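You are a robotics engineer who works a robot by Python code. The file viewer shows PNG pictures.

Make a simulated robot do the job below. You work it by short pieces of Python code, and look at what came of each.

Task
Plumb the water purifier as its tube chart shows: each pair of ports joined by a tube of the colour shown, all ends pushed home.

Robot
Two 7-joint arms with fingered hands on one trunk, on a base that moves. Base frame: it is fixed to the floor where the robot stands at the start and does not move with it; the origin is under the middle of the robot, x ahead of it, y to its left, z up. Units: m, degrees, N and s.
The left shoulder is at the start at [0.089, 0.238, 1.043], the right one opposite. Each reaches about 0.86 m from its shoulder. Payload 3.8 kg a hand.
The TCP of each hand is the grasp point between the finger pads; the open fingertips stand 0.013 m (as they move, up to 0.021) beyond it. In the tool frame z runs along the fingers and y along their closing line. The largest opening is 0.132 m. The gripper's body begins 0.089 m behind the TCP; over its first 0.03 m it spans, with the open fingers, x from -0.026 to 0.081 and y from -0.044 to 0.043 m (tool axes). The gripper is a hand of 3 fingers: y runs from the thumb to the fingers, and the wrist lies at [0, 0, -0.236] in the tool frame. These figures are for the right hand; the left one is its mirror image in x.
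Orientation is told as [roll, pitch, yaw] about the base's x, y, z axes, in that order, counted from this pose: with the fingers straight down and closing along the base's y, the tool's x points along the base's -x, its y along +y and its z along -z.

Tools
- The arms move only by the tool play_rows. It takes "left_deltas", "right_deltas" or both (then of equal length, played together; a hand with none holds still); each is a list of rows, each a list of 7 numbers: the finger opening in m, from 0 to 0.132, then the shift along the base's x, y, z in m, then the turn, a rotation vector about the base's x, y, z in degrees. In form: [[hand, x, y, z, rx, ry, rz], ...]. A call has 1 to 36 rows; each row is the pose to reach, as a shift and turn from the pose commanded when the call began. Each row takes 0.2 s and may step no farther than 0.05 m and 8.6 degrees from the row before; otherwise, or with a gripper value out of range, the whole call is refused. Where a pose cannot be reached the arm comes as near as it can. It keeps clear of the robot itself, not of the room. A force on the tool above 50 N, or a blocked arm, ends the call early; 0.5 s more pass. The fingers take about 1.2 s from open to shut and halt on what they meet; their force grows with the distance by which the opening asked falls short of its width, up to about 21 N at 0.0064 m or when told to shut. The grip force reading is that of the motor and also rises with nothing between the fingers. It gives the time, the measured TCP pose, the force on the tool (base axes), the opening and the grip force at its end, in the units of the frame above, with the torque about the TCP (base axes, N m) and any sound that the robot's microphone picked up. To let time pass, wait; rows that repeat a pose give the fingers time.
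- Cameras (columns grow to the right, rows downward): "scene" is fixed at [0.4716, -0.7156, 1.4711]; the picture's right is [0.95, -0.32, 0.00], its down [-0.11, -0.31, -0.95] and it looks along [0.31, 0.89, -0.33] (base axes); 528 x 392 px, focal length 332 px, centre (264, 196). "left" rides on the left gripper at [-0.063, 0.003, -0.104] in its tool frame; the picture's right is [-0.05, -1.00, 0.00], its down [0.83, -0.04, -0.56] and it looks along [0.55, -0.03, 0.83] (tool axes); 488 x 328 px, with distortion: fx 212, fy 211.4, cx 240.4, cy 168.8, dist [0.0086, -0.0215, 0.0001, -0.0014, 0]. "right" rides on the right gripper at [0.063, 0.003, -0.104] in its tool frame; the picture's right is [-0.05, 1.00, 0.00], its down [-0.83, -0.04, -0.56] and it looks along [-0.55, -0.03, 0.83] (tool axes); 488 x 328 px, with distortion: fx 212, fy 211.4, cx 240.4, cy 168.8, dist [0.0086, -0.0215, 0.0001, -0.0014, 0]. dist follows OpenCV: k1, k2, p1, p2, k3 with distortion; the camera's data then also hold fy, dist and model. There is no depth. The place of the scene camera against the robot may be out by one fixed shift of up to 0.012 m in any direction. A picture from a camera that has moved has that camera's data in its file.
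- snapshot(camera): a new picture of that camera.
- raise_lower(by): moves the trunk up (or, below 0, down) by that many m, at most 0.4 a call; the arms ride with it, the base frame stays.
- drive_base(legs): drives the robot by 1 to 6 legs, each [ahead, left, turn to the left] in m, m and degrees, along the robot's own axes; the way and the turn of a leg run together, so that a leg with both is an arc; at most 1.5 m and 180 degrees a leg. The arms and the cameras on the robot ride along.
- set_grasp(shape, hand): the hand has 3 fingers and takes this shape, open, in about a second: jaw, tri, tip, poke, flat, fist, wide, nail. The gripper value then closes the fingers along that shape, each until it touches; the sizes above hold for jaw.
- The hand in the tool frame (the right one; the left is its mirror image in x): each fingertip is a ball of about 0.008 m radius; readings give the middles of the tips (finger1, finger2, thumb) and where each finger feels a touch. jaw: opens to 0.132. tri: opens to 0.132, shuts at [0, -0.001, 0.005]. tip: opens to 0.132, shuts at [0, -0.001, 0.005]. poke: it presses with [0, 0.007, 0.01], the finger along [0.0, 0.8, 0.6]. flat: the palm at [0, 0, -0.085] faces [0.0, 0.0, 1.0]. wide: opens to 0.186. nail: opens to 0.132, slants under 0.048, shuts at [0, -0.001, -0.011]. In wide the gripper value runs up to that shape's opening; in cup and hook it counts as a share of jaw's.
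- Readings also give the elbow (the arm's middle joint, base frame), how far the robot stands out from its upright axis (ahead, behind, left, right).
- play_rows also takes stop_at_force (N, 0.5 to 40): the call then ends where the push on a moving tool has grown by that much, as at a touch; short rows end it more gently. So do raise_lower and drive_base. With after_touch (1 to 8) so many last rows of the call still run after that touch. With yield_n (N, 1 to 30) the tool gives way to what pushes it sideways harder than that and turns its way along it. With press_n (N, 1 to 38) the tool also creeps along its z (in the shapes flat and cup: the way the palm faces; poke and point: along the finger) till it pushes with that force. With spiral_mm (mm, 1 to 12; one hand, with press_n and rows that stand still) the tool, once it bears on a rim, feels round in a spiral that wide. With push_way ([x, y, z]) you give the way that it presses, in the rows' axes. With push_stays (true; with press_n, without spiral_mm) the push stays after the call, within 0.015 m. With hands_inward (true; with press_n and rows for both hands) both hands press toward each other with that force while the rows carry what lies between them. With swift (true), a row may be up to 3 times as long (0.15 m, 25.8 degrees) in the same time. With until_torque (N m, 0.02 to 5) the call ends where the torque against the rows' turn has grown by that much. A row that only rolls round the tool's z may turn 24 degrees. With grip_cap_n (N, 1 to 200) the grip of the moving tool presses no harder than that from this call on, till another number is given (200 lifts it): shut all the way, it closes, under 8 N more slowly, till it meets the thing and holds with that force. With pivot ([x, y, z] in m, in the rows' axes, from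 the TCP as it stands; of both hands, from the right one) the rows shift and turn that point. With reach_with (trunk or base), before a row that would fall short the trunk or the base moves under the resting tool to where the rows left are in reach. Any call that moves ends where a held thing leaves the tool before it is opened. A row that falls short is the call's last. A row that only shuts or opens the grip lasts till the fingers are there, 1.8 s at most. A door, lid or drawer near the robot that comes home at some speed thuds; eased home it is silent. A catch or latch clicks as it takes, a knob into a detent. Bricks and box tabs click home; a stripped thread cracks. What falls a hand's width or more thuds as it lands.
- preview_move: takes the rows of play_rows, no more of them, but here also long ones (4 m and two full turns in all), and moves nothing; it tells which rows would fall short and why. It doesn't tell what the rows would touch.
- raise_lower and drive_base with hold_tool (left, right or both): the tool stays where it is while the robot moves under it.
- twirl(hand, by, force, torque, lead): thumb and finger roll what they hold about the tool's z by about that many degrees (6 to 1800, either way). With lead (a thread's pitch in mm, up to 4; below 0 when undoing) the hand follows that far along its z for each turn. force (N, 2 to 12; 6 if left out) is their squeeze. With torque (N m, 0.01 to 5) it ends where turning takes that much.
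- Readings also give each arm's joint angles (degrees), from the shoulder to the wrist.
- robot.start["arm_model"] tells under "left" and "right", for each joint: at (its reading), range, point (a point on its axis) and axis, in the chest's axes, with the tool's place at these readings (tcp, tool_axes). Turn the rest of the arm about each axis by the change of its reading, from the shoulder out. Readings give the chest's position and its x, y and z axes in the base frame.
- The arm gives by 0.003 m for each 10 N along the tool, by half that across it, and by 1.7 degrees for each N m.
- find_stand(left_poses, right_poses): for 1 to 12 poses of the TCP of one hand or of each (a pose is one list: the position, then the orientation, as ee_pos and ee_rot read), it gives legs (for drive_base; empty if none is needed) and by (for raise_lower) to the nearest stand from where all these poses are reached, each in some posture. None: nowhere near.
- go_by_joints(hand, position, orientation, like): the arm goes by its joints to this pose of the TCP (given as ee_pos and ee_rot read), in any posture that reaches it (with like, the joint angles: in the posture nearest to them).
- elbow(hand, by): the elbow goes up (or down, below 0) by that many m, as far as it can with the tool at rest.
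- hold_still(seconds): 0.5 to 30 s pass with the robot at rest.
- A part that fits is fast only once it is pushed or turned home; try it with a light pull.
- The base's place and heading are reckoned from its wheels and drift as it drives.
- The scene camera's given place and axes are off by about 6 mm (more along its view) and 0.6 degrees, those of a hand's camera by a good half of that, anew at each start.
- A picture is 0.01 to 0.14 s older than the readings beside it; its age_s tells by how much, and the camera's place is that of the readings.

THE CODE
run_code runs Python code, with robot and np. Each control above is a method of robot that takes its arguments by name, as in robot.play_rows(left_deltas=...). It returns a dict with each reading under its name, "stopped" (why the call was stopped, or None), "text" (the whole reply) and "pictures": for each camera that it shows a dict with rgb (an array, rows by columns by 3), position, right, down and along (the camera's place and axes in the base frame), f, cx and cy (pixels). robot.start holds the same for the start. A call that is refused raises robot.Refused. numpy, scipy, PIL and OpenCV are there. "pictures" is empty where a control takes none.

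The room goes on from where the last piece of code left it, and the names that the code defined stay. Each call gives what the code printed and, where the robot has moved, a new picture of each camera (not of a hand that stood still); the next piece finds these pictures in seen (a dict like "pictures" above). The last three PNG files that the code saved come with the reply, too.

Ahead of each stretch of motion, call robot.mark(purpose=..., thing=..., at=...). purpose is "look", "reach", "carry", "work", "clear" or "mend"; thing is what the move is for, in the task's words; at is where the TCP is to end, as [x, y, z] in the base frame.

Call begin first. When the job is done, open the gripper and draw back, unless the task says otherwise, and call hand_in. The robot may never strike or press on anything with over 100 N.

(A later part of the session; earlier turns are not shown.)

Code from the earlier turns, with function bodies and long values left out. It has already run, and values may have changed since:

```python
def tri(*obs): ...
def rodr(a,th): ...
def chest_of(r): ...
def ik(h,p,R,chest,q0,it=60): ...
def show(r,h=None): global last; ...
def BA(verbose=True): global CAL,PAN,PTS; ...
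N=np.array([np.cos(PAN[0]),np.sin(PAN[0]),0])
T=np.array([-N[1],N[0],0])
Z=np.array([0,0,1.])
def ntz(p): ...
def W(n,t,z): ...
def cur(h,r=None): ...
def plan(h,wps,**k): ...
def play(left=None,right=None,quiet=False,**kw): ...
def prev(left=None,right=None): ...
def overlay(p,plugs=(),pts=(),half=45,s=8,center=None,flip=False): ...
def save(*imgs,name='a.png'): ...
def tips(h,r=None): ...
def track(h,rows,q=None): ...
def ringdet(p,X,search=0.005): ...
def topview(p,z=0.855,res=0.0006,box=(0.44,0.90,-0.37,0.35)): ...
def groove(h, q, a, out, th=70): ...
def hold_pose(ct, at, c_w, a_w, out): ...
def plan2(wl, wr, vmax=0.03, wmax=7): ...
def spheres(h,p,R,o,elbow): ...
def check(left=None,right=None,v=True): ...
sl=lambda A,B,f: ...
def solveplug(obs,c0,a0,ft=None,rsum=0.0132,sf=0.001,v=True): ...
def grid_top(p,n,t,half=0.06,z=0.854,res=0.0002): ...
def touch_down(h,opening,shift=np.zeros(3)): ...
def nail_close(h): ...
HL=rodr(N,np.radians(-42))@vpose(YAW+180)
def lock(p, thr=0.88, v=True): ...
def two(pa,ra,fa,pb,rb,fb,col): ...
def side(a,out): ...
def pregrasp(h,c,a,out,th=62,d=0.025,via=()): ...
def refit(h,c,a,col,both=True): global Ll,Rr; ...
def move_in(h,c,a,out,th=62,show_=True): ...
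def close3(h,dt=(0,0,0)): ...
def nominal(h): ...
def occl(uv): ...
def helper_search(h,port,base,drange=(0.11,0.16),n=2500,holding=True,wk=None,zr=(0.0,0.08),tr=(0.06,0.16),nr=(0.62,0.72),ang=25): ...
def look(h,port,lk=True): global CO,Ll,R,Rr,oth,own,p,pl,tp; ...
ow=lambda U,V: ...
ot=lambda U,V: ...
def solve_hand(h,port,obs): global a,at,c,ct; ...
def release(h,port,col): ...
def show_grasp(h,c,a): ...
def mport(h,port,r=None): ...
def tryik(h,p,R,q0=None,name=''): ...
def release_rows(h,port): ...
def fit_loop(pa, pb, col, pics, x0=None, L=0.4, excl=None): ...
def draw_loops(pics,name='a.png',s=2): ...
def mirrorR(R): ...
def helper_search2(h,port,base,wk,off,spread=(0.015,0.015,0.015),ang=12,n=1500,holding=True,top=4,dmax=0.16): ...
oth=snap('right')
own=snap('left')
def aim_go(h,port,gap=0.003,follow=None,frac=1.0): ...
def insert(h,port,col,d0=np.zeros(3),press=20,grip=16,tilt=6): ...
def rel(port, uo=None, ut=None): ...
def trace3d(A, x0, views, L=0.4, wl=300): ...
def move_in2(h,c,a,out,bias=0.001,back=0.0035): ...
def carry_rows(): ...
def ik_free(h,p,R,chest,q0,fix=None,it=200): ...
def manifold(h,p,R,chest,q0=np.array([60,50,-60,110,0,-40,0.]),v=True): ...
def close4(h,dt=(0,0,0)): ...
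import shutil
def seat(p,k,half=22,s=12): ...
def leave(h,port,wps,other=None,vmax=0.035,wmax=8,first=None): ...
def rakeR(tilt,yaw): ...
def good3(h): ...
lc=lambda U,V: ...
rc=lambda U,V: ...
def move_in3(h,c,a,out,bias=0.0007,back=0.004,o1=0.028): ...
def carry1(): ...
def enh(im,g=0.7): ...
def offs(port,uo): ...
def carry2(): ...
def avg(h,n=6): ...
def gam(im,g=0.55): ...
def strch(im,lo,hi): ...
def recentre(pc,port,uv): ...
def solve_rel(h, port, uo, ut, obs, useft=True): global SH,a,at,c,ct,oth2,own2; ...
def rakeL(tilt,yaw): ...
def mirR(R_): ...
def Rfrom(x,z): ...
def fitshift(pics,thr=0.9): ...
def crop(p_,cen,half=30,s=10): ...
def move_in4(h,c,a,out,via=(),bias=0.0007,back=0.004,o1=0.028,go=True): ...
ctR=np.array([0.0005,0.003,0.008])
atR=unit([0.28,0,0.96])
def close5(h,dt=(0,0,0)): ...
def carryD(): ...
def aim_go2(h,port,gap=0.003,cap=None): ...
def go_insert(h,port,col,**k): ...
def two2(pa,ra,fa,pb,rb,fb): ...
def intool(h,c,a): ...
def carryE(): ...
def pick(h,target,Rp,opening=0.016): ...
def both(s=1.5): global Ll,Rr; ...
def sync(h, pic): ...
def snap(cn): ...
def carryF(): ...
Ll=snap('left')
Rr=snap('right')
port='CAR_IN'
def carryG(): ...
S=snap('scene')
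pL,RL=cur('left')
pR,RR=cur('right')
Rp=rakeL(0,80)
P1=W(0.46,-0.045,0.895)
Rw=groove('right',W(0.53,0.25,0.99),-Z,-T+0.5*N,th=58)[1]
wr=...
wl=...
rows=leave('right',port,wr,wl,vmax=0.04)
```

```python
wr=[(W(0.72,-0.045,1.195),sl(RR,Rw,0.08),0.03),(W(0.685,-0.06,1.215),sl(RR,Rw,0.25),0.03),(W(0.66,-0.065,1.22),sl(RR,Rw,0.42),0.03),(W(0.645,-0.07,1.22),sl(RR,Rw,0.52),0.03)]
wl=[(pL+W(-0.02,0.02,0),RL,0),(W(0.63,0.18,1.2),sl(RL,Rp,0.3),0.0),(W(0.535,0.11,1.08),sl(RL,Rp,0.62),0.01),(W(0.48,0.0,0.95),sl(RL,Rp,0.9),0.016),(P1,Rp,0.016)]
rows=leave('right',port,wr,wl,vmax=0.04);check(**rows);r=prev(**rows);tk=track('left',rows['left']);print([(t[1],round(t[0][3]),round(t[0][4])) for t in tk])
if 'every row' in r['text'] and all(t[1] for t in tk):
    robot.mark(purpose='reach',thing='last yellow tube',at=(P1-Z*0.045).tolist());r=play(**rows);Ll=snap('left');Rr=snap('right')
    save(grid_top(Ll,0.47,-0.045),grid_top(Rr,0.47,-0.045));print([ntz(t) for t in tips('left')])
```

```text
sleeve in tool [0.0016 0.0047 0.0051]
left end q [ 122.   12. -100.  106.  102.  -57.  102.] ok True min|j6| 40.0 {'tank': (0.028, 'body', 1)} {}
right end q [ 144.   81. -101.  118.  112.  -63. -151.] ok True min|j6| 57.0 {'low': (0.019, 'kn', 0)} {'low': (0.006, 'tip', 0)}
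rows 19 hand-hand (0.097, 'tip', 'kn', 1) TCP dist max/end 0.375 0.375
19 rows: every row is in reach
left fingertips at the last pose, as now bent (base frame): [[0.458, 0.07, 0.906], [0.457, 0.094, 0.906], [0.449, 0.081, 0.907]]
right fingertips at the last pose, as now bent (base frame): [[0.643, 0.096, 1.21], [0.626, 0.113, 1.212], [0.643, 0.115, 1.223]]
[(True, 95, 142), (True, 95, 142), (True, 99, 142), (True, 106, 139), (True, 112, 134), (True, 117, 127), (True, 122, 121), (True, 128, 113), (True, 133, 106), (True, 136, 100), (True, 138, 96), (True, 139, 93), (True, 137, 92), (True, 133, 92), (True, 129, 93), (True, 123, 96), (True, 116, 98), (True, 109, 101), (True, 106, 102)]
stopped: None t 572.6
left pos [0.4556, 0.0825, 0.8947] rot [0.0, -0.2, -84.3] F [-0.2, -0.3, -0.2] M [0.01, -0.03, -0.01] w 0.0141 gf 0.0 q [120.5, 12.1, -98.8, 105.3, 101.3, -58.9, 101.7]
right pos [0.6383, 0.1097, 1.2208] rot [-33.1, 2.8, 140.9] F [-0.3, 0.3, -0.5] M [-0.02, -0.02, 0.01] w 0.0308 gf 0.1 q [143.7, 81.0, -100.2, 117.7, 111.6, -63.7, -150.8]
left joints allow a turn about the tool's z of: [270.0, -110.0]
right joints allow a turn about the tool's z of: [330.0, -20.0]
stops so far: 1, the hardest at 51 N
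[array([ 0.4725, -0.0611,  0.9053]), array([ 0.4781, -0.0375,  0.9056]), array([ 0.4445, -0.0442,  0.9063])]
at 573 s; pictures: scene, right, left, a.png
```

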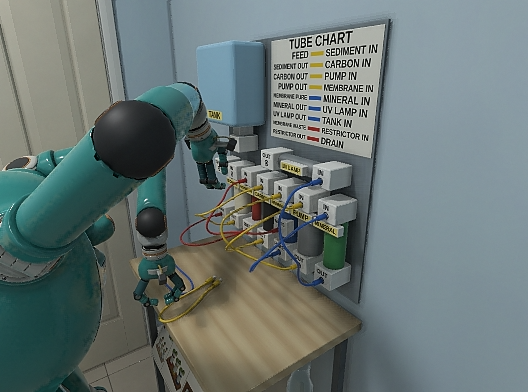

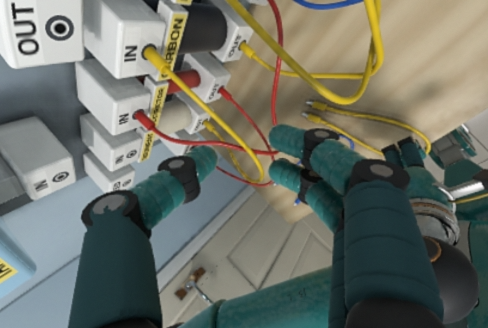

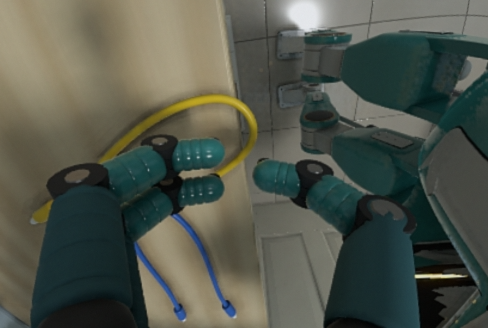

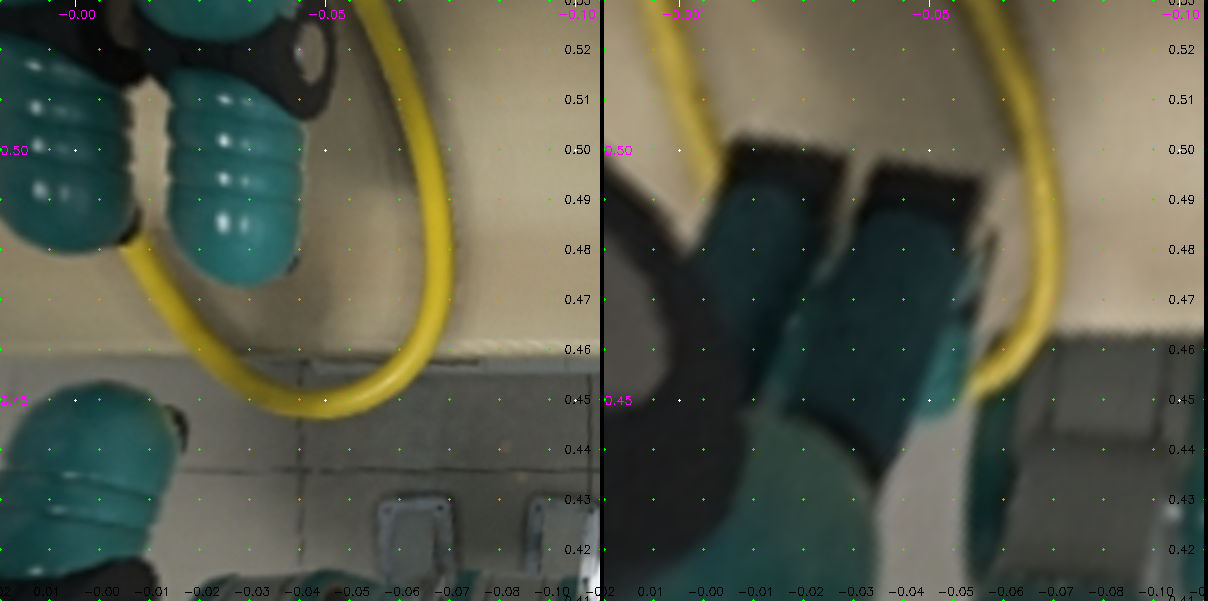

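```python
Rp=rakeL(0,84);target=W(0.4515,-0.047,0.862)
p,R=cur('left');rows=plan('left',[(target+Z*0.012,Rp,0.016),(target,Rp,0.016)],vmax=0.025,wmax=8);check(left=rows);r=prev(left=rows)
if 'every row' in r['text']:
    r=play(left=rows);Ll=snap('left');e=target-cur('left')[0];e[2]=0;r=touch_down('left',0.016,e)
    r=play(left=[[0,0,0,0.0005,0,0,0]]*2,grip_cap_n=6);print(r['left_fingertips']);save(enh(crop(snap('left'),(245,160),50,6)))
```

```text
left end q [ 119.    9. -102.  105.   98.  -56.  109.] ok True min|j6| 56.0 {'table': (0.011, 'kn', 2)} {'table': (-0.002, 'tip', 2)}
rows 3 hand-hand (0.108, 'arm', 'kn', 0) TCP dist max/end 0.407 0.407
3 rows: every row is in reach
left fingertips at the last pose, as now bent (base frame): [[0.464, 0.07, 0.873], [0.459, 0.094, 0.873], [0.431, 0.077, 0.874]]
stopped: None t 573.6
left pos [0.4467, 0.0796, 0.8614] rot [-0.2, 0.0, -80.1] F [-0.4, 0.7, -0.2] M [-0.01, -0.02, 0.02] w 0.0141 gf 0.0 q [119.1, 8.9, -102.6, 105.0, 98.2, -55.2, 108.8]
left joints allow a turn about the tool's z of: [280.0, -100.0]
stops so far: 1, the hardest at 51 N
stopped: stopped in row 5 (left hand): the force on the tool changed by as much as was asked; the commanded pose now lies on the row's line, as far along as the tool got t 575.3
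left pos [0.4477, 0.0792, 0.8459] rot [-0.1, 0.0, -80.1] F [0.1, 0.1, 2.8] M [0.04, -0.02, 0.02] w 0.0144 gf 0.0 q [117.6, 7.5, -103.8, 103.5, 96.7, -54.6, 109.0]
left_touch: [[-0.0124, 0.0152, -0.003], [0.0129, 0.0152, -0.0034], -]
left joints allow a turn about the tool's z of: [280.0, -100.0]
stops so far: 1, the hardest at 51 N
stopped in row 5 (left hand): the force on the tool changed by as much as was asked; the commanded pose now lies on the row's line, as far along as the tool got
[array([ 0.4655, -0.0593,  0.8569]), array([ 0.4693, -0.0353,  0.8572]), array([ 0.4364, -0.0445,  0.8579])]
stopped: None t 576.4
left pos [0.4467, 0.0778, 0.8488] rot [0.0, 0.1, -80.2] F [1.1, -0.2, 2.3] M [0.02, -0.04, -0.01] w 0.0 gf 1.6 q [117.7, 7.5, -103.6, 103.6, 96.7, -54.7, 109.1]
left_touch: [-, [0.0117, 0.0067, -0.0019], -]
left joints allow a turn about the tool's z of: [280.0, -100.0]
stops so far: 1, the hardest at 51 N
[[-0.0117, 0.0063, -0.008], [0.012, 0.0058, -0.0103], [-0.0004, -0.0143, -0.0098]]
crop origin 195 110 scale 6
at 577 s; pictures: scene, left, a.png
```

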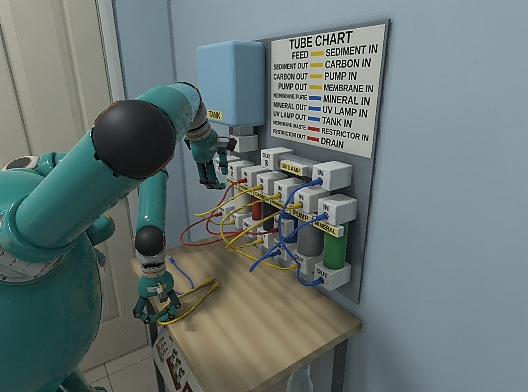

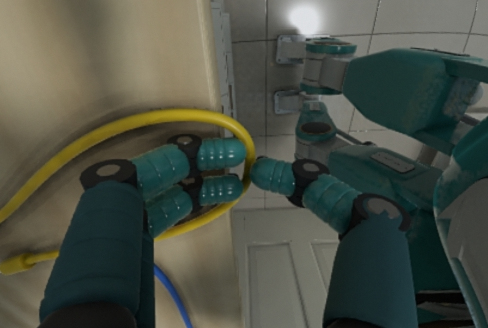

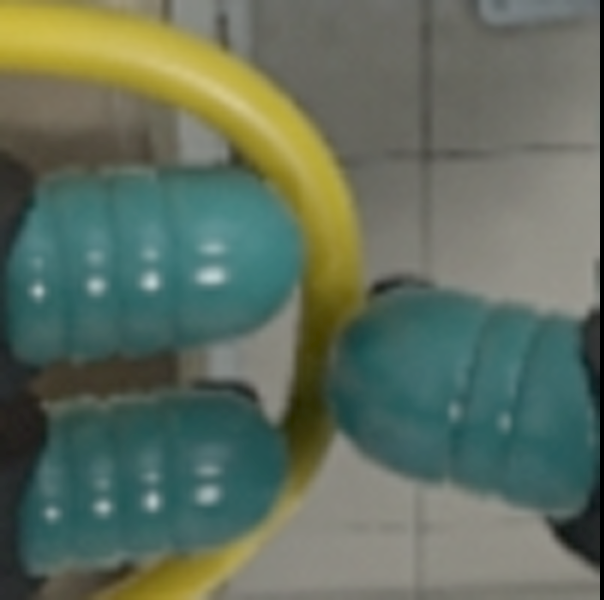

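```python
pL,RL=cur('left');pR,RR=cur('right');ph=W(0.53,0.245,1.2);pw=W(0.52,0.08,1.03)
wl=[(pL+W(0.002,0,0.025),RL,0),(W(0.485,0.0,0.96),sl(RL,HL,0.2),0),(W(0.51,0.10,1.09),sl(RL,HL,0.55),0),(W(0.525,0.21,1.18),sl(RL,HL,0.9),0),(ph,HL,0)]
wr=[(pR,RR,0.03),(pR,RR,0.03),(W(0.61,-0.08,1.215),sl(RR,Rw,0.25),0.03),(W(0.54,-0.02,1.13),sl(RR,Rw,0.7),0.03),(pw,Rw,0.03)]
L_,R_=plan2(wl,wr,vmax=0.028,wmax=6.5);L_=[[0,0,0,0,0,0,0],[0,0,0,0.002,0,0,0]]+L_;R_=[[0.03,0,0,0,0,0,0]]*2+R_;check(L_,R_);r=prev(L_,R_)
print([(t[1],round(t[0][3]),round(t[0][6])) for t in track('right',R_)][::2])
if 'every row' in r['text']:
    robot.mark(purpose='carry',thing='yellow tube',at=ph.tolist())
    r=play(L_,R_);print(r['left_fingertips'])
```

```text
left end q [111. 100. -73. 120. 147. -70. -45.] ok True min|j6| 54.0 {'table': (-0.003, 'kn', 0)} {'table': (-0.009, 'tip', 0)}
right end q [ 122.   57. -103.  119.  137.  -45. -145.] ok True min|j6| 45.0 {} {}
rows 24 hand-hand (0.111, 'wrist', 'kn', 5) TCP dist max/end 0.42 0.237
24 rows: every row is in reach
left fingertips at the last pose, as now bent (base frame): [[0.432, 0.381, 1.21], [0.455, 0.388, 1.21], [0.439, 0.398, 1.199]]
right fingertips at the last pose, as now bent (base frame): [[0.465, 0.197, 1.02], [0.452, 0.212, 1.032], [0.494, 0.236, 1.027]]
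[(True, 117, -151), (True, 117, -151), (True, 117, -151), (True, 117, -151), (True, 117, -152), (True, 116, -154), (True, 116, -154), (True, 118, -152), (True, 121, -150), (True, 123, -148), (True, 122, -146), (True, 120, -145)]
stopped: None t 582.5
left pos [0.4441, 0.3818, 1.2] rot [42.1, -0.6, -164.0] F [-0.8, -0.4, -0.3] M [0.0, -0.01, 0.0] w 0.0 gf 6.3 q [111.1, 100.1, -72.9, 120.1, 147.7, -70.3, -44.6]
right pos [0.4771, 0.2185, 1.0289] rot [0.0, -32.0, 132.5] F [-0.8, -0.1, -0.4] M [-0.01, 0.03, 0.02] w 0.0308 gf 0.1 q [121.9, 57.6, -102.0, 119.3, 136.6, -44.8, -144.0]
left joints allow a turn about the tool's z of: [130.0, -220.0]
right joints allow a turn about the tool's z of: [340.0, -40.0]
stops so far: 1, the hardest at 51 N
[[-0.0123, 0.0045, -0.0103], [0.0119, 0.005, -0.0101], [0.0003, -0.0121, -0.0121]]
at 583 s; pictures: scene, right, left
```

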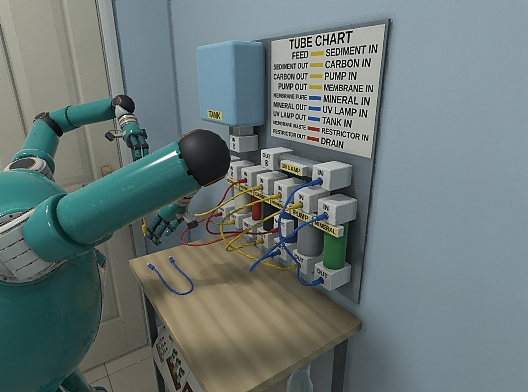

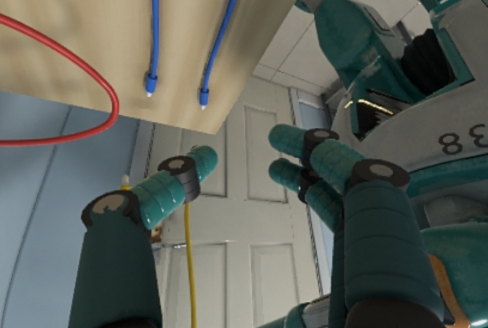

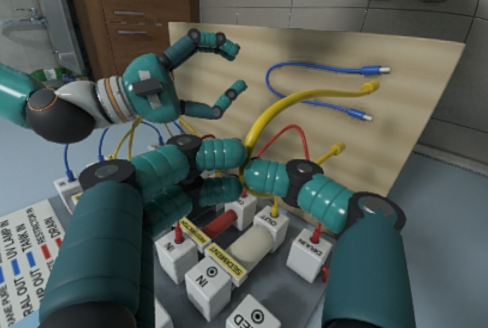

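```python
both();save(enh(crop(Ll,(338,150),20,15)),enh(crop(Rr,(128,190),30,10)),name='b.png')
```

```text
crop origin 318 130 scale 15
crop origin 98 160 scale 10
at 584 s; pictures: a.png, b.png
```

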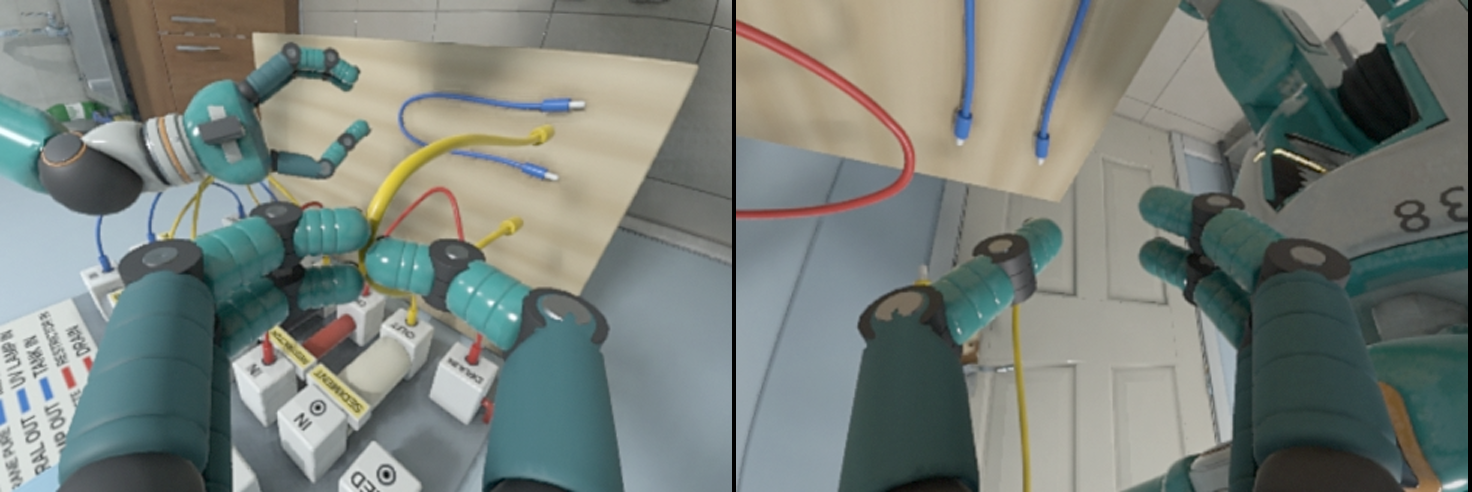

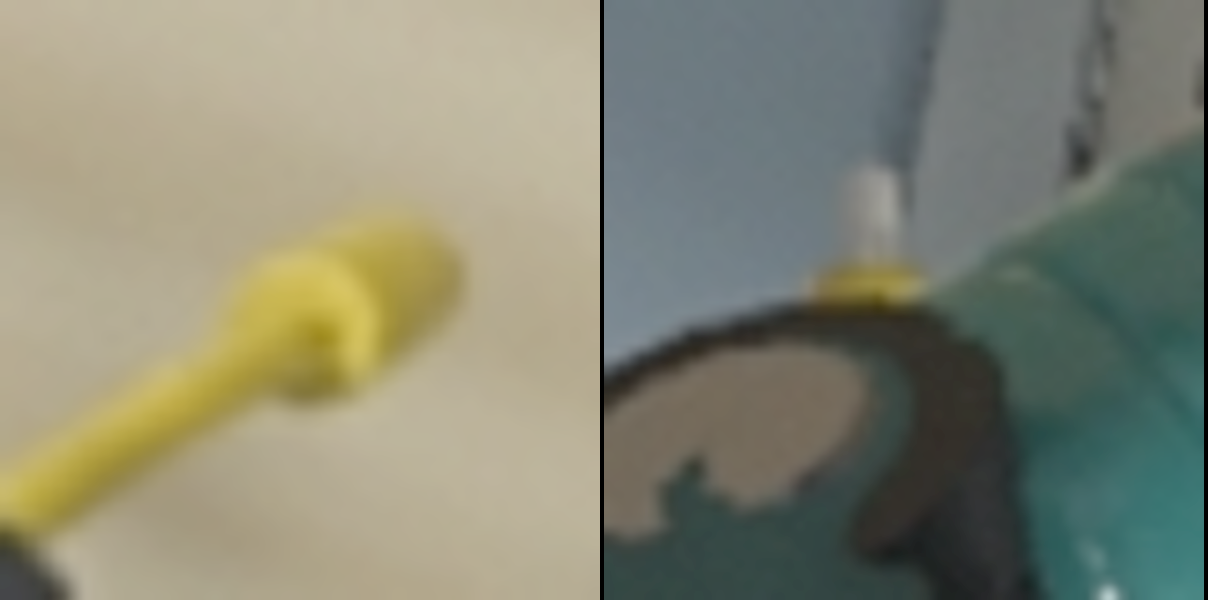

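```python
f_=tri((Ll,(344.3,148.5)),(Rr,(124.6,188)))[0]
c,a=solveplug([(Ll,'rear',(338,151.7),0.5),(Ll,'front',(344.3,148.5),0.7),(Rr,'front',(124.6,188),0.5),(Rr,'ball',(124.5,179.3),0.5)],f_+Z*0.013,-Z);print(ntz(c),ntz(a))
save(overlay(Ll,[(c,a)],half=25,s=10),overlay(Rr,[(c,a)],half=25,s=10),name='b.png')
print('other leg',ntz(tri((Ll,(358,91)),(Rr,(187,200)))[0]))
for u,v in [((385,297),(0,0))]: pass
port='FEED';ch=chest_of(last)
pe,Re=hold_pose(ctR,atR,PTS[port]-N*0.041,N,('right',-T+0.45*Z));tryik('right',pe,Re)
wk=spheres('right',pe,Re,0,pe+Re@[0,0,-0.236])
hs=helper_search2('left',port,rodr(T,np.radians(-45))@HL,wk,(-0.11,0.12,0.055),holding=True,dmax=0.17)
move_in4('right',c,a,-T+0.25*N,go=False)
print([(n_,ntz(c_).round(2).tolist(),r_) for n_,c_,r_ in spheres('right',*groove('right',c,a,-T+0.25*N,th=58),0.02,c+Z*0.3)][:12])
```

```text
res [ 0.  -0.  -0.2  0.4  0.2 -0.2  0.1  0.1]
[0.5889 0.2527 1.0099] [ 0.1869  0.004  -0.9824]
crop origin 316 125 scale 10
crop origin 99 173 scale 10
other leg [0.518  0.2478 1.0066]
 right True [ 149.    6. -124.   95.   40.  -63.  -60.] margin 21.0 elbow [ 0.44 -0.    1.39] wrist dist 0.462
helper [0.704 0.377 1.21 ] z [ 0.53 -0.69 -0.5 ] x [0.72 0.06 0.69] clear 28 view 49 [[208.0, 82.0], [218.0, 95.0], [228.0, 107.0]] [ 100.  106.  -78.  102.  149.  -48. -100.]
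helper [0.699 0.387 1.216] z [ 0.57 -0.63 -0.53] x [ 0.65 -0.05  0.76] clear 30 view 50 [[196.0, 84.0], [208.0, 94.0], [219.0, 105.0]] [ 101.  108.  -77.  104.  142.  -48. -102.]
helper [0.703 0.364 1.219] z [ 0.58 -0.66 -0.48] x [0.65 0.02 0.76] clear 29 view 47 [[214.0, 74.0], [225.0, 86.0], [235.0, 97.0]] [101. 107. -77. 107. 143. -42. -98.]
helper [0.704 0.385 1.19 ] z [ 0.6  -0.67 -0.43] x [0.61 0.05 0.79] clear 28 view 49 [[190.0, 87.0], [203.0, 98.0], [215.0, 107.0]] [  99.  109.  -83.  108.  153.  -38. -113.]
right end q [ 132.   28. -108.   98.  129.  -28. -121.] ok True min|j6| 28.0 {} {}
rows 9 hand-hand (0.044, 'tip', 'body', 8) TCP dist max/end 0.229 0.191
9 rows: every row is in reach
right fingertips at the last pose, as now bent (base frame): [[0.485, 0.387, 1.005], [0.472, 0.404, 1.017], [0.519, 0.417, 1.02]]
[('tip', [0.58, 0.24, 1.0], 0.009), ('tip', [0.57, 0.26, 1.01], 0.009), ('tip', [0.61, 0.26, 1.01], 0.009), ('kn', [0.56, 0.23, 1.01], 0.012), ('kn', [0.55, 0.21, 1.04], 0.014), ('kn', [0.55, 0.25, 1.02], 0.012), ('kn', [0.54, 0.23, 1.05], 0.014), ('kn', [0.62, 0.25, 1.03], 0.012), ('kn', [0.64, 0.24, 1.06], 0.014), ('palm', [0.57, 0.19, 1.1], 0.03), ('palm', [0.6, 0.2, 1.11], 0.03), ('body', [0.58, 0.18, 1.13], 0.04)]
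at 584 s; pictures: scene, b.png
```

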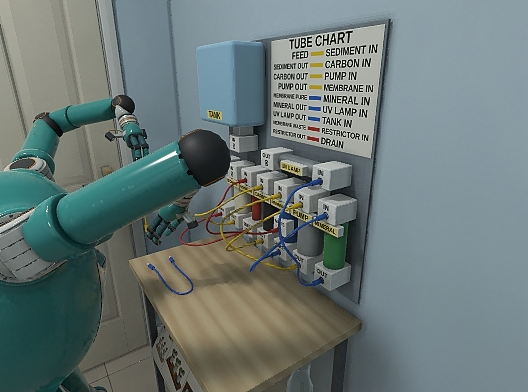

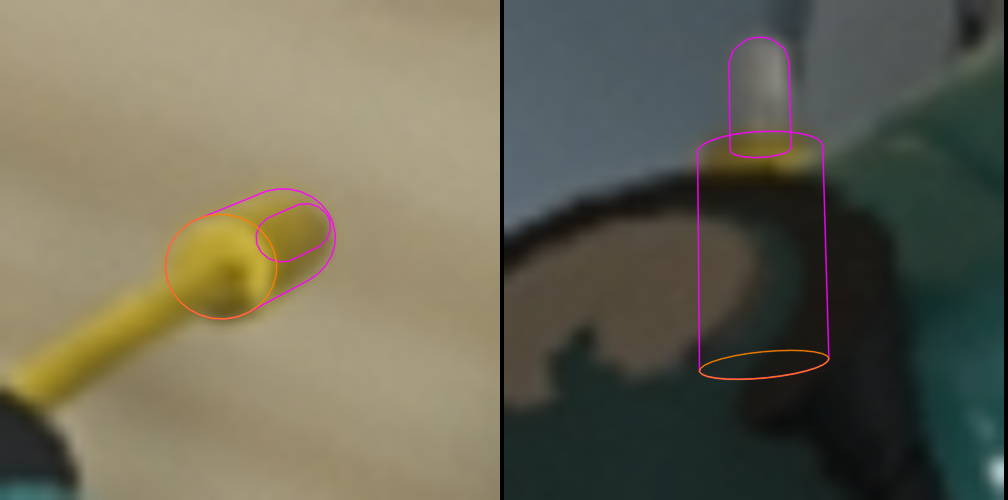

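```python
move_in4('right',c,a,-T+0.35*N)
hsr=hs[0]
def carryH():
    pL,RL=cur('left');pR,RR=cur('right')
    wr=[(pR+W(0.03,0.0,0.045),sl(RR,Re,0.3),0),(W(0.675,0.252,1.125),sl(RR,Re,0.8),0),(pe-N*0.035,Re,0),(pe,Re,0)]
    wl=[(pL+W(0.04,0.075,0.015),sl(RL,hsr[1],0.3),0),(W(0.645,0.385,1.22),sl(RL,hsr[1],0.75),0),(hsr[0]+W(-0.03,0.005,0.003),hsr[1],0),(hsr[0],hsr[1],0)]
    L_,R_=plan2(wl,wr,vmax=0.03,wmax=7.5);return L_,[[0]+r_[1:] for r_ in R_]
L_,R_=carryH();check(L_,R_);r=prev(L_,R_);print([t[0].round().astype(int).tolist() for t in track('right',R_)][::2])
```

```text
right end q [ 129.   28. -105.   95.  130.  -33. -128.] ok True min|j6| 33.0 {} {}
rows 10 hand-hand (0.045, 'tip', 'body', 9) TCP dist max/end 0.23 0.191
10 rows: every row is in reach
right fingertips at the last pose, as now bent (base frame): [[0.487, 0.385, 1.005], [0.473, 0.402, 1.016], [0.518, 0.42, 1.02]]
stopped: None t 586.4
right pos [0.4997, 0.4053, 1.02] rot [-11.8, -28.3, 130.8] F [-0.2, -0.1, -0.1] M [-0.02, -0.02, -0.01] w 0.0173 gf 0.0 q [128.2, 27.1, -105.2, 94.2, 131.6, -33.2, -129.4]
right joints allow a turn about the tool's z of: [320.0, -50.0]
stops so far: 1, the hardest at 51 N
plug in tool [0.0017 0.0021 0.0075] [ 0.584  -0.0332  0.8111] axis at tips [-0.0005  0.0022] s -0.0037 0.274
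crop origin 200 105 scale 6
crop origin 313 123 scale 10
left end q [ 101.  105.  -80.  102.  149.  -47. -100.] ok True min|j6| 47.0 {} {}
right end q [ 161.   -6. -138.   95.   46.  -50.  -43.] ok True min|j6| 6.0 {} {}
rows 14 hand-hand (0.047, 'tip', 'body', 0) TCP dist max/end 0.186 0.143
14 rows: every row is in reach
left fingertips at the last pose, as now bent (base frame): [[0.558, 0.554, 1.209], [0.574, 0.56, 1.226], [0.568, 0.571, 1.21]]
right fingertips at the last pose, as now bent (base frame): [[0.664, 0.438, 1.144], [0.652, 0.457, 1.136], [0.654, 0.459, 1.167]]
[[132, 27, -108, 96, 129, -31, -127], [147, 22, -119, 101, 121, -20, -113], [166, 10, -134, 104, 114, -6, -96], [166, 9, -129, 106, 65, -21, -53], [167, 5, -128, 107, 56, -36, -46], [167, -1, -131, 104, 50, -47, -43], [163, -5, -137, 97, 47, -51, -43]]
at 586 s; pictures: scene, right, a.png
```

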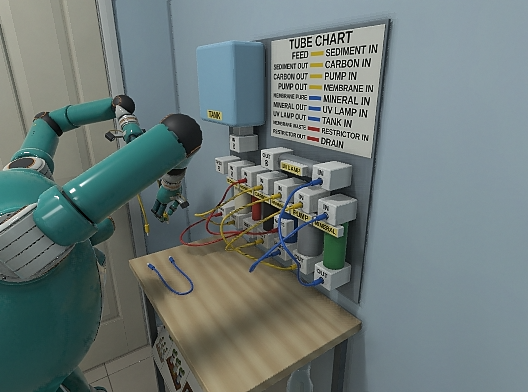

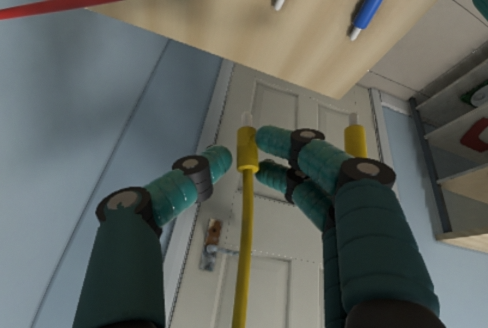

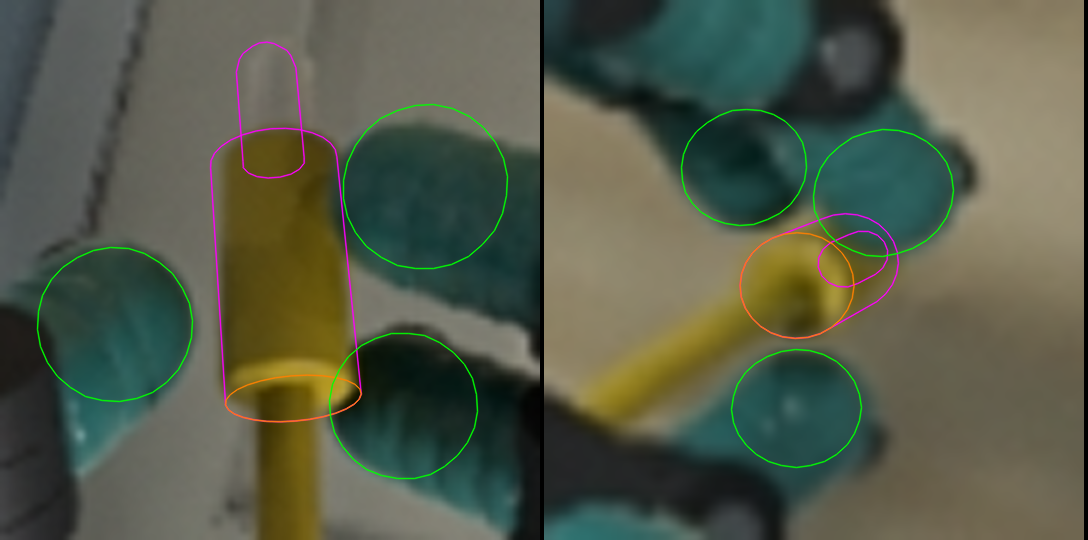

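```python
pR,RR=cur('right');ch=chest_of(last);print(ntz(np.array(last['right_elbow'])))
for q0 in ([110,25,-85,94,115,-50,-127],[97,23,-70,90,104,-63,-124],[85,15,-55,94,95,-80,-120]):
    q,ok=ik('right',pR,RR,ch,np.array(q0,float));tk=track('right',R_,q);print(q.round(),tk[0][2].round(2),tk[-1][0].round(),tk[-1][2].round(2),min(abs(t[0][5]) for t in tk).round(),max(t[2][0] for t in tk).round(2))
```

```text
[ 0.5201 -0.1299  1.3461]
[ 115.   29.  -88.   95.  110.  -46. -117.] [ 0.54 -0.15  1.3 ] [ 142.   10. -117.   95.   36.  -68.  -67.] [ 0.47 -0.03  1.38] 43.0 0.54
[ 102.   27.  -73.   94.   96.  -60. -113.] [ 0.56 -0.16  1.23] [ 126.   16. -101.   96.   26.  -78.  -84.] [ 0.52 -0.07  1.32] 60.0 0.56
[  89.   20.  -56.   94.   83.  -76. -114.] [ 0.56 -0.15  1.15] [113.  17. -87.  96.  16. -83. -98.] [ 0.55 -0.09  1.25] 76.0 0.56
at 586 s; pictures: none, as the robot has not moved
```

```python
r=robot.elbow(hand='right',by=-0.11);show(r,'right');print(ntz(np.array(last['right_elbow'])));show_grasp('right',c,a)
L_,R_=carryH();check(L_,R_);r=prev(L_,R_)
```

```text
stopped: None t 587.7
right pos [0.4982, 0.4038, 1.0185] rot [-11.8, -28.2, 130.7] F [-0.3, -0.4, -0.2] M [-0.01, 0.01, 0.01] w 0.0176 gf 0.0 q [105.8, 27.7, -77.1, 94.4, 99.5, -56.1, -113.9]
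[ 0.557  -0.1664  1.2393]
plug in tool [0.0016 0.0011 0.0076] [0.5297 0.0135 0.8481] axis at tips [-0.0003  0.001 ] s -0.0037 0.326
crop origin 200 105 scale 6
crop origin 313 123 scale 10
left end q [ 101.  105.  -80.  102.  149.  -47. -100.] ok True min|j6| 47.0 {} {}
right end q [ 131.   15. -106.   96.   28.  -76.  -79.] ok True min|j6| 55.0 {} {}
rows 14 hand-hand (0.047, 'tip', 'body', 0) TCP dist max/end 0.186 0.143
14 rows: every row is in reach
left fingertips at the last pose, as now bent (base frame): [[0.558, 0.554, 1.209], [0.574, 0.56, 1.226], [0.568, 0.571, 1.21]]
right fingertips at the last pose, as now bent (base frame): [[0.666, 0.439, 1.143], [0.654, 0.457, 1.133], [0.655, 0.461, 1.17]]
at 588 s; pictures: scene, a.png
```

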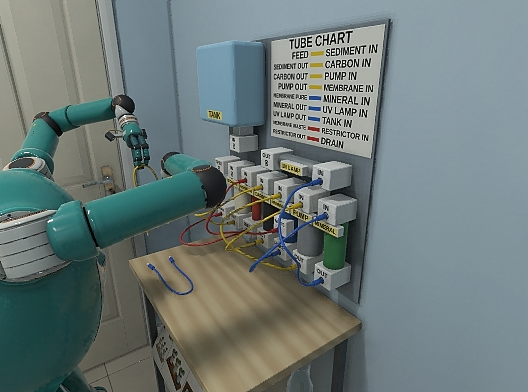

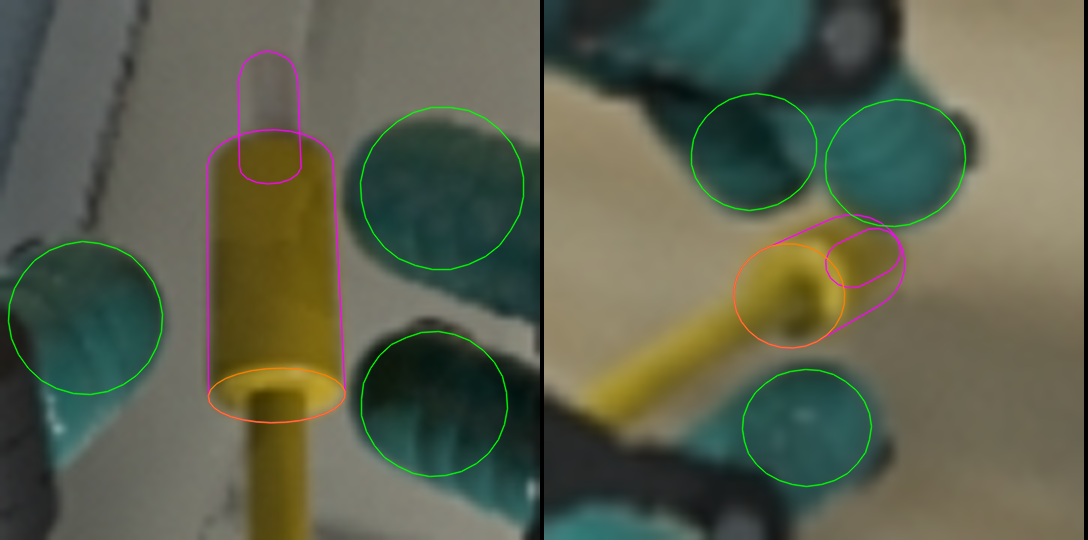

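```python
close5('right',(0.0003,0,0))
if good3('right'):
    L_,R_=carryH();robot.mark(purpose='carry',thing='yellow tube to FEED',at=pe.tolist());r=play(L_,R_);print(r['right_fingertips']);ct,at=ctR,atR;shutil.copy('a.png','b.png');look('right',port)
```

```text
stopped: None t 589.6
right pos [0.4984, 0.4037, 1.0185] rot [-11.8, -28.2, 130.7] F [-0.2, -0.3, 0.1] M [0.01, 0.0, 0.01] w 0.0084 gf 9.8 q [105.9, 27.7, -77.2, 94.4, 99.6, -56.0, -113.9]
left_mean force: [-0.02, -0.19, -0.54]
right_mean force: [0.19, 0.09, -0.13]
right_touch: [[0.0066, 0.0068, 0.0095], [-0.0068, 0.0073, 0.0018], [-0.0002, -0.0029, 0.0028]]
right joints allow a turn about the tool's z of: [320.0, -60.0]
stops so far: 1, the hardest at 51 N
[[0.0118, 0.0096, 0.0042], [-0.0122, 0.0117, 0.004], [0.0003, -0.0093, 0.0034]]
crop origin 201 111 scale 7
grasp ok True
stopped: None t 592.9
left pos [0.5749, 0.5541, 1.211] rot [47.2, 43.8, -159.3] F [-0.3, -0.1, -0.4] M [0.01, 0.03, 0.0] w 0.0 gf 5.9 q [96.6, 105.1, -76.1, 102.1, 148.6, -47.0, -100.1]
right pos [0.6535, 0.4531, 1.1548] rot [-82.7, 23.0, 123.2] F [0.9, -0.8, 0.2] M [-0.03, 0.0, -0.01] w 0.0045 gf 9.9 q [129.4, 14.6, -104.5, 94.6, 28.2, -75.9, -80.6]
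right_touch: [[0.0055, 0.0055, 0.0089], [-0.0055, 0.0059, 0.0039], [0.0009, -0.0017, 0.0036]]
left joints allow a turn about the tool's z of: [70.0, -270.0]
right joints allow a turn about the tool's z of: [290.0, -140.0]
stops so far: 1, the hardest at 51 N
[[0.0123, 0.0089, 0.0053], [-0.0123, 0.0093, 0.0049], [-0.0001, -0.0094, 0.0033]]
ring seen off by [0.  0.7]
lock 3 [-0.4 -0.5 -0.   0.2 -0.6 -0.1]
pred tip [-0.0129 -0.0001  0.0001] [ 1.     -0.0044 -0.0041] F [ 0.6 -1.   0.2]
crop origin 205 110 scale 8
crop origin 188 62 scale 10
at 593 s; pictures: scene, right, left, b.png, a.png
```

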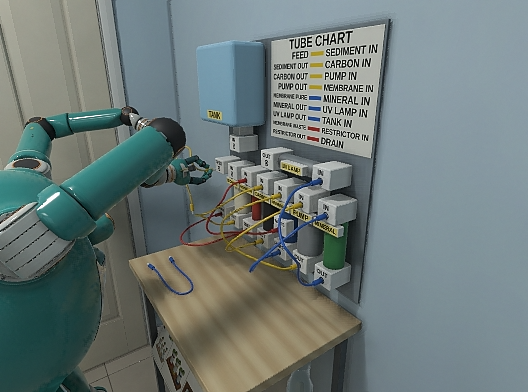

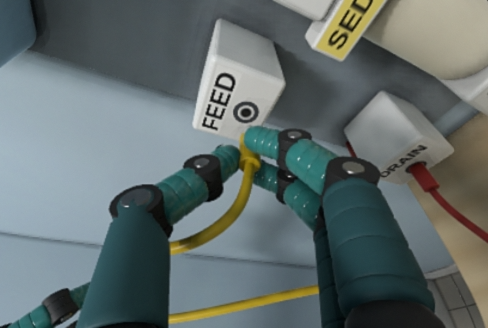

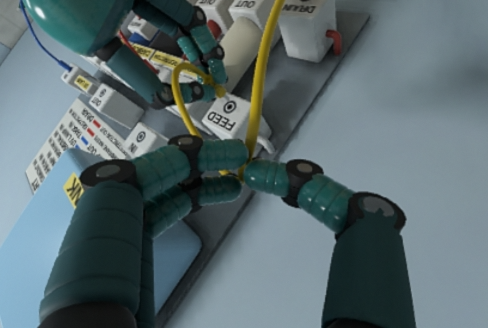

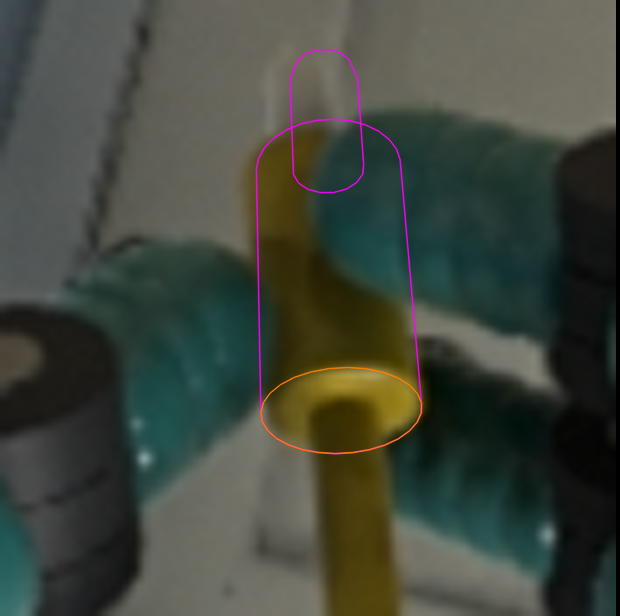

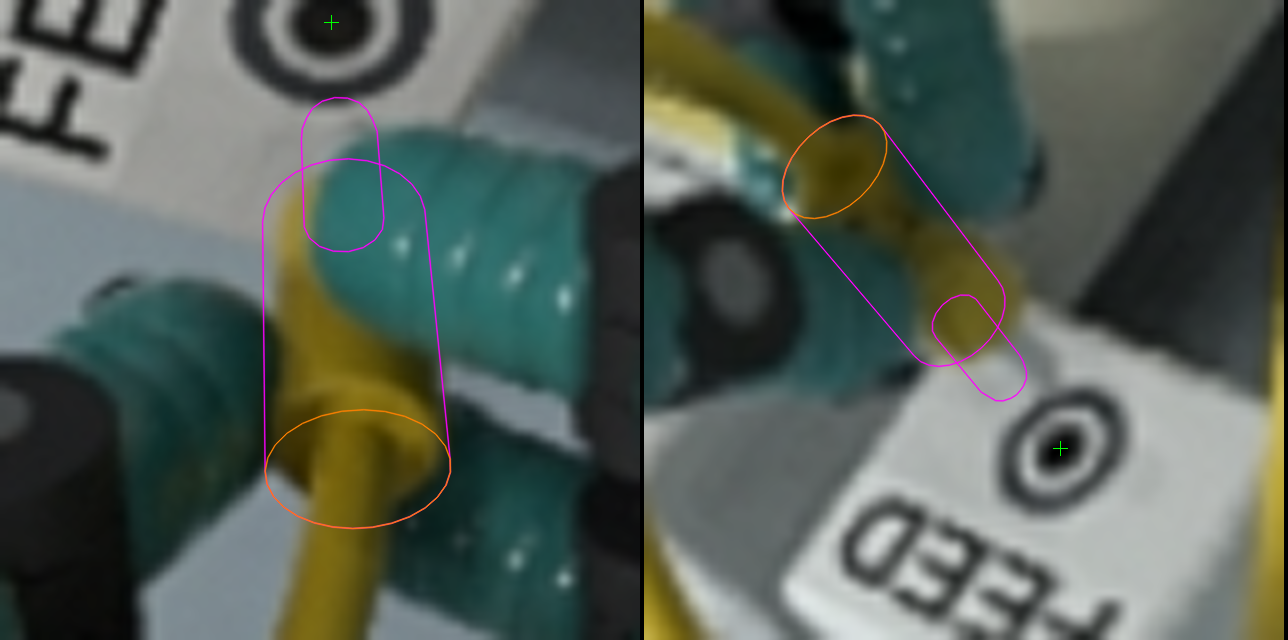

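```python
solve_rel('right',port,ow(331,22),ot(1061,449),[('o','rear',ow(355,438),0.6),('o','axis',ow(350,230),0.8),('t','front',ot(974,310),0.6),('t','ball',ot(1018,368),0.7),('t','rear',ot(838,170),0.8)]);shutil.copy('a.png','b.png')
save(strch(overlay(own,[],[],half=40,s=8,center=(245,150)),110,190),strch(overlay(oth,[],[],half=32,s=10,center=CO),100,200),name='c.png')
if np.degrees(np.arccos(a@N))<14: aim_go2('right',port,gap=0.003)
```

```text
res [ 0.4  0.6 -0.9 -0.5  1.2  0.6  0.1 -0.7  0.9 -0.2  0.4 -0.4]
shift [-0.      0.     -0.0001] in hand [0.0012 0.0035 0.0095] [0.1928 0.037  0.9805] dir [ 0.9953  0.0621 -0.0744] tip [-0.0115  0.0013 -0.0023]
crop origin 205 110 scale 8
crop origin 188 62 scale 10
crop origin 205 110 scale 8
crop origin 188 62 scale 10
right end q [ 129.   11. -106.   91.   27.  -80.  -79.] ok True min|j6| 77.0 {'low': (0.038, 'kn', 2)} {}
rows 3 hand-hand (0.082, 'tip', 'kn', 1) TCP dist max/end 0.146 0.146
stopped: None t 595.5
right pos [0.6611, 0.4537, 1.1542] rot [-87.5, 24.3, 117.7] F [0.4, -0.5, 0.2] M [0.0, 0.02, -0.03] w 0.0044 gf 9.7 q [128.7, 10.6, -106.3, 90.6, 26.5, -80.7, -79.6]
right_touch: [[0.0059, 0.0061, 0.0084], [-0.0067, 0.0062, 0.004], [0.0, -0.002, 0.002]]
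right joints allow a turn about the tool's z of: [300.0, -130.0]
stops so far: 1, the hardest at 51 N
[[0.0123, 0.0089, 0.0053], [-0.0117, 0.0089, 0.0034], [-0.0001, -0.0094, 0.0033]]
lock 3 [-0.4 -0.7  0.   0.2 -0.6 -0.1]
pred tip [-0.0042 -0.0007  0.0006] [ 1.     -0.0034  0.0054] F [ 0.2 -0.6  0.2]
crop origin 205 110 scale 8
crop origin 191 67 scale 10
at 595 s; pictures: scene, right, b.png, c.png, a.png
```

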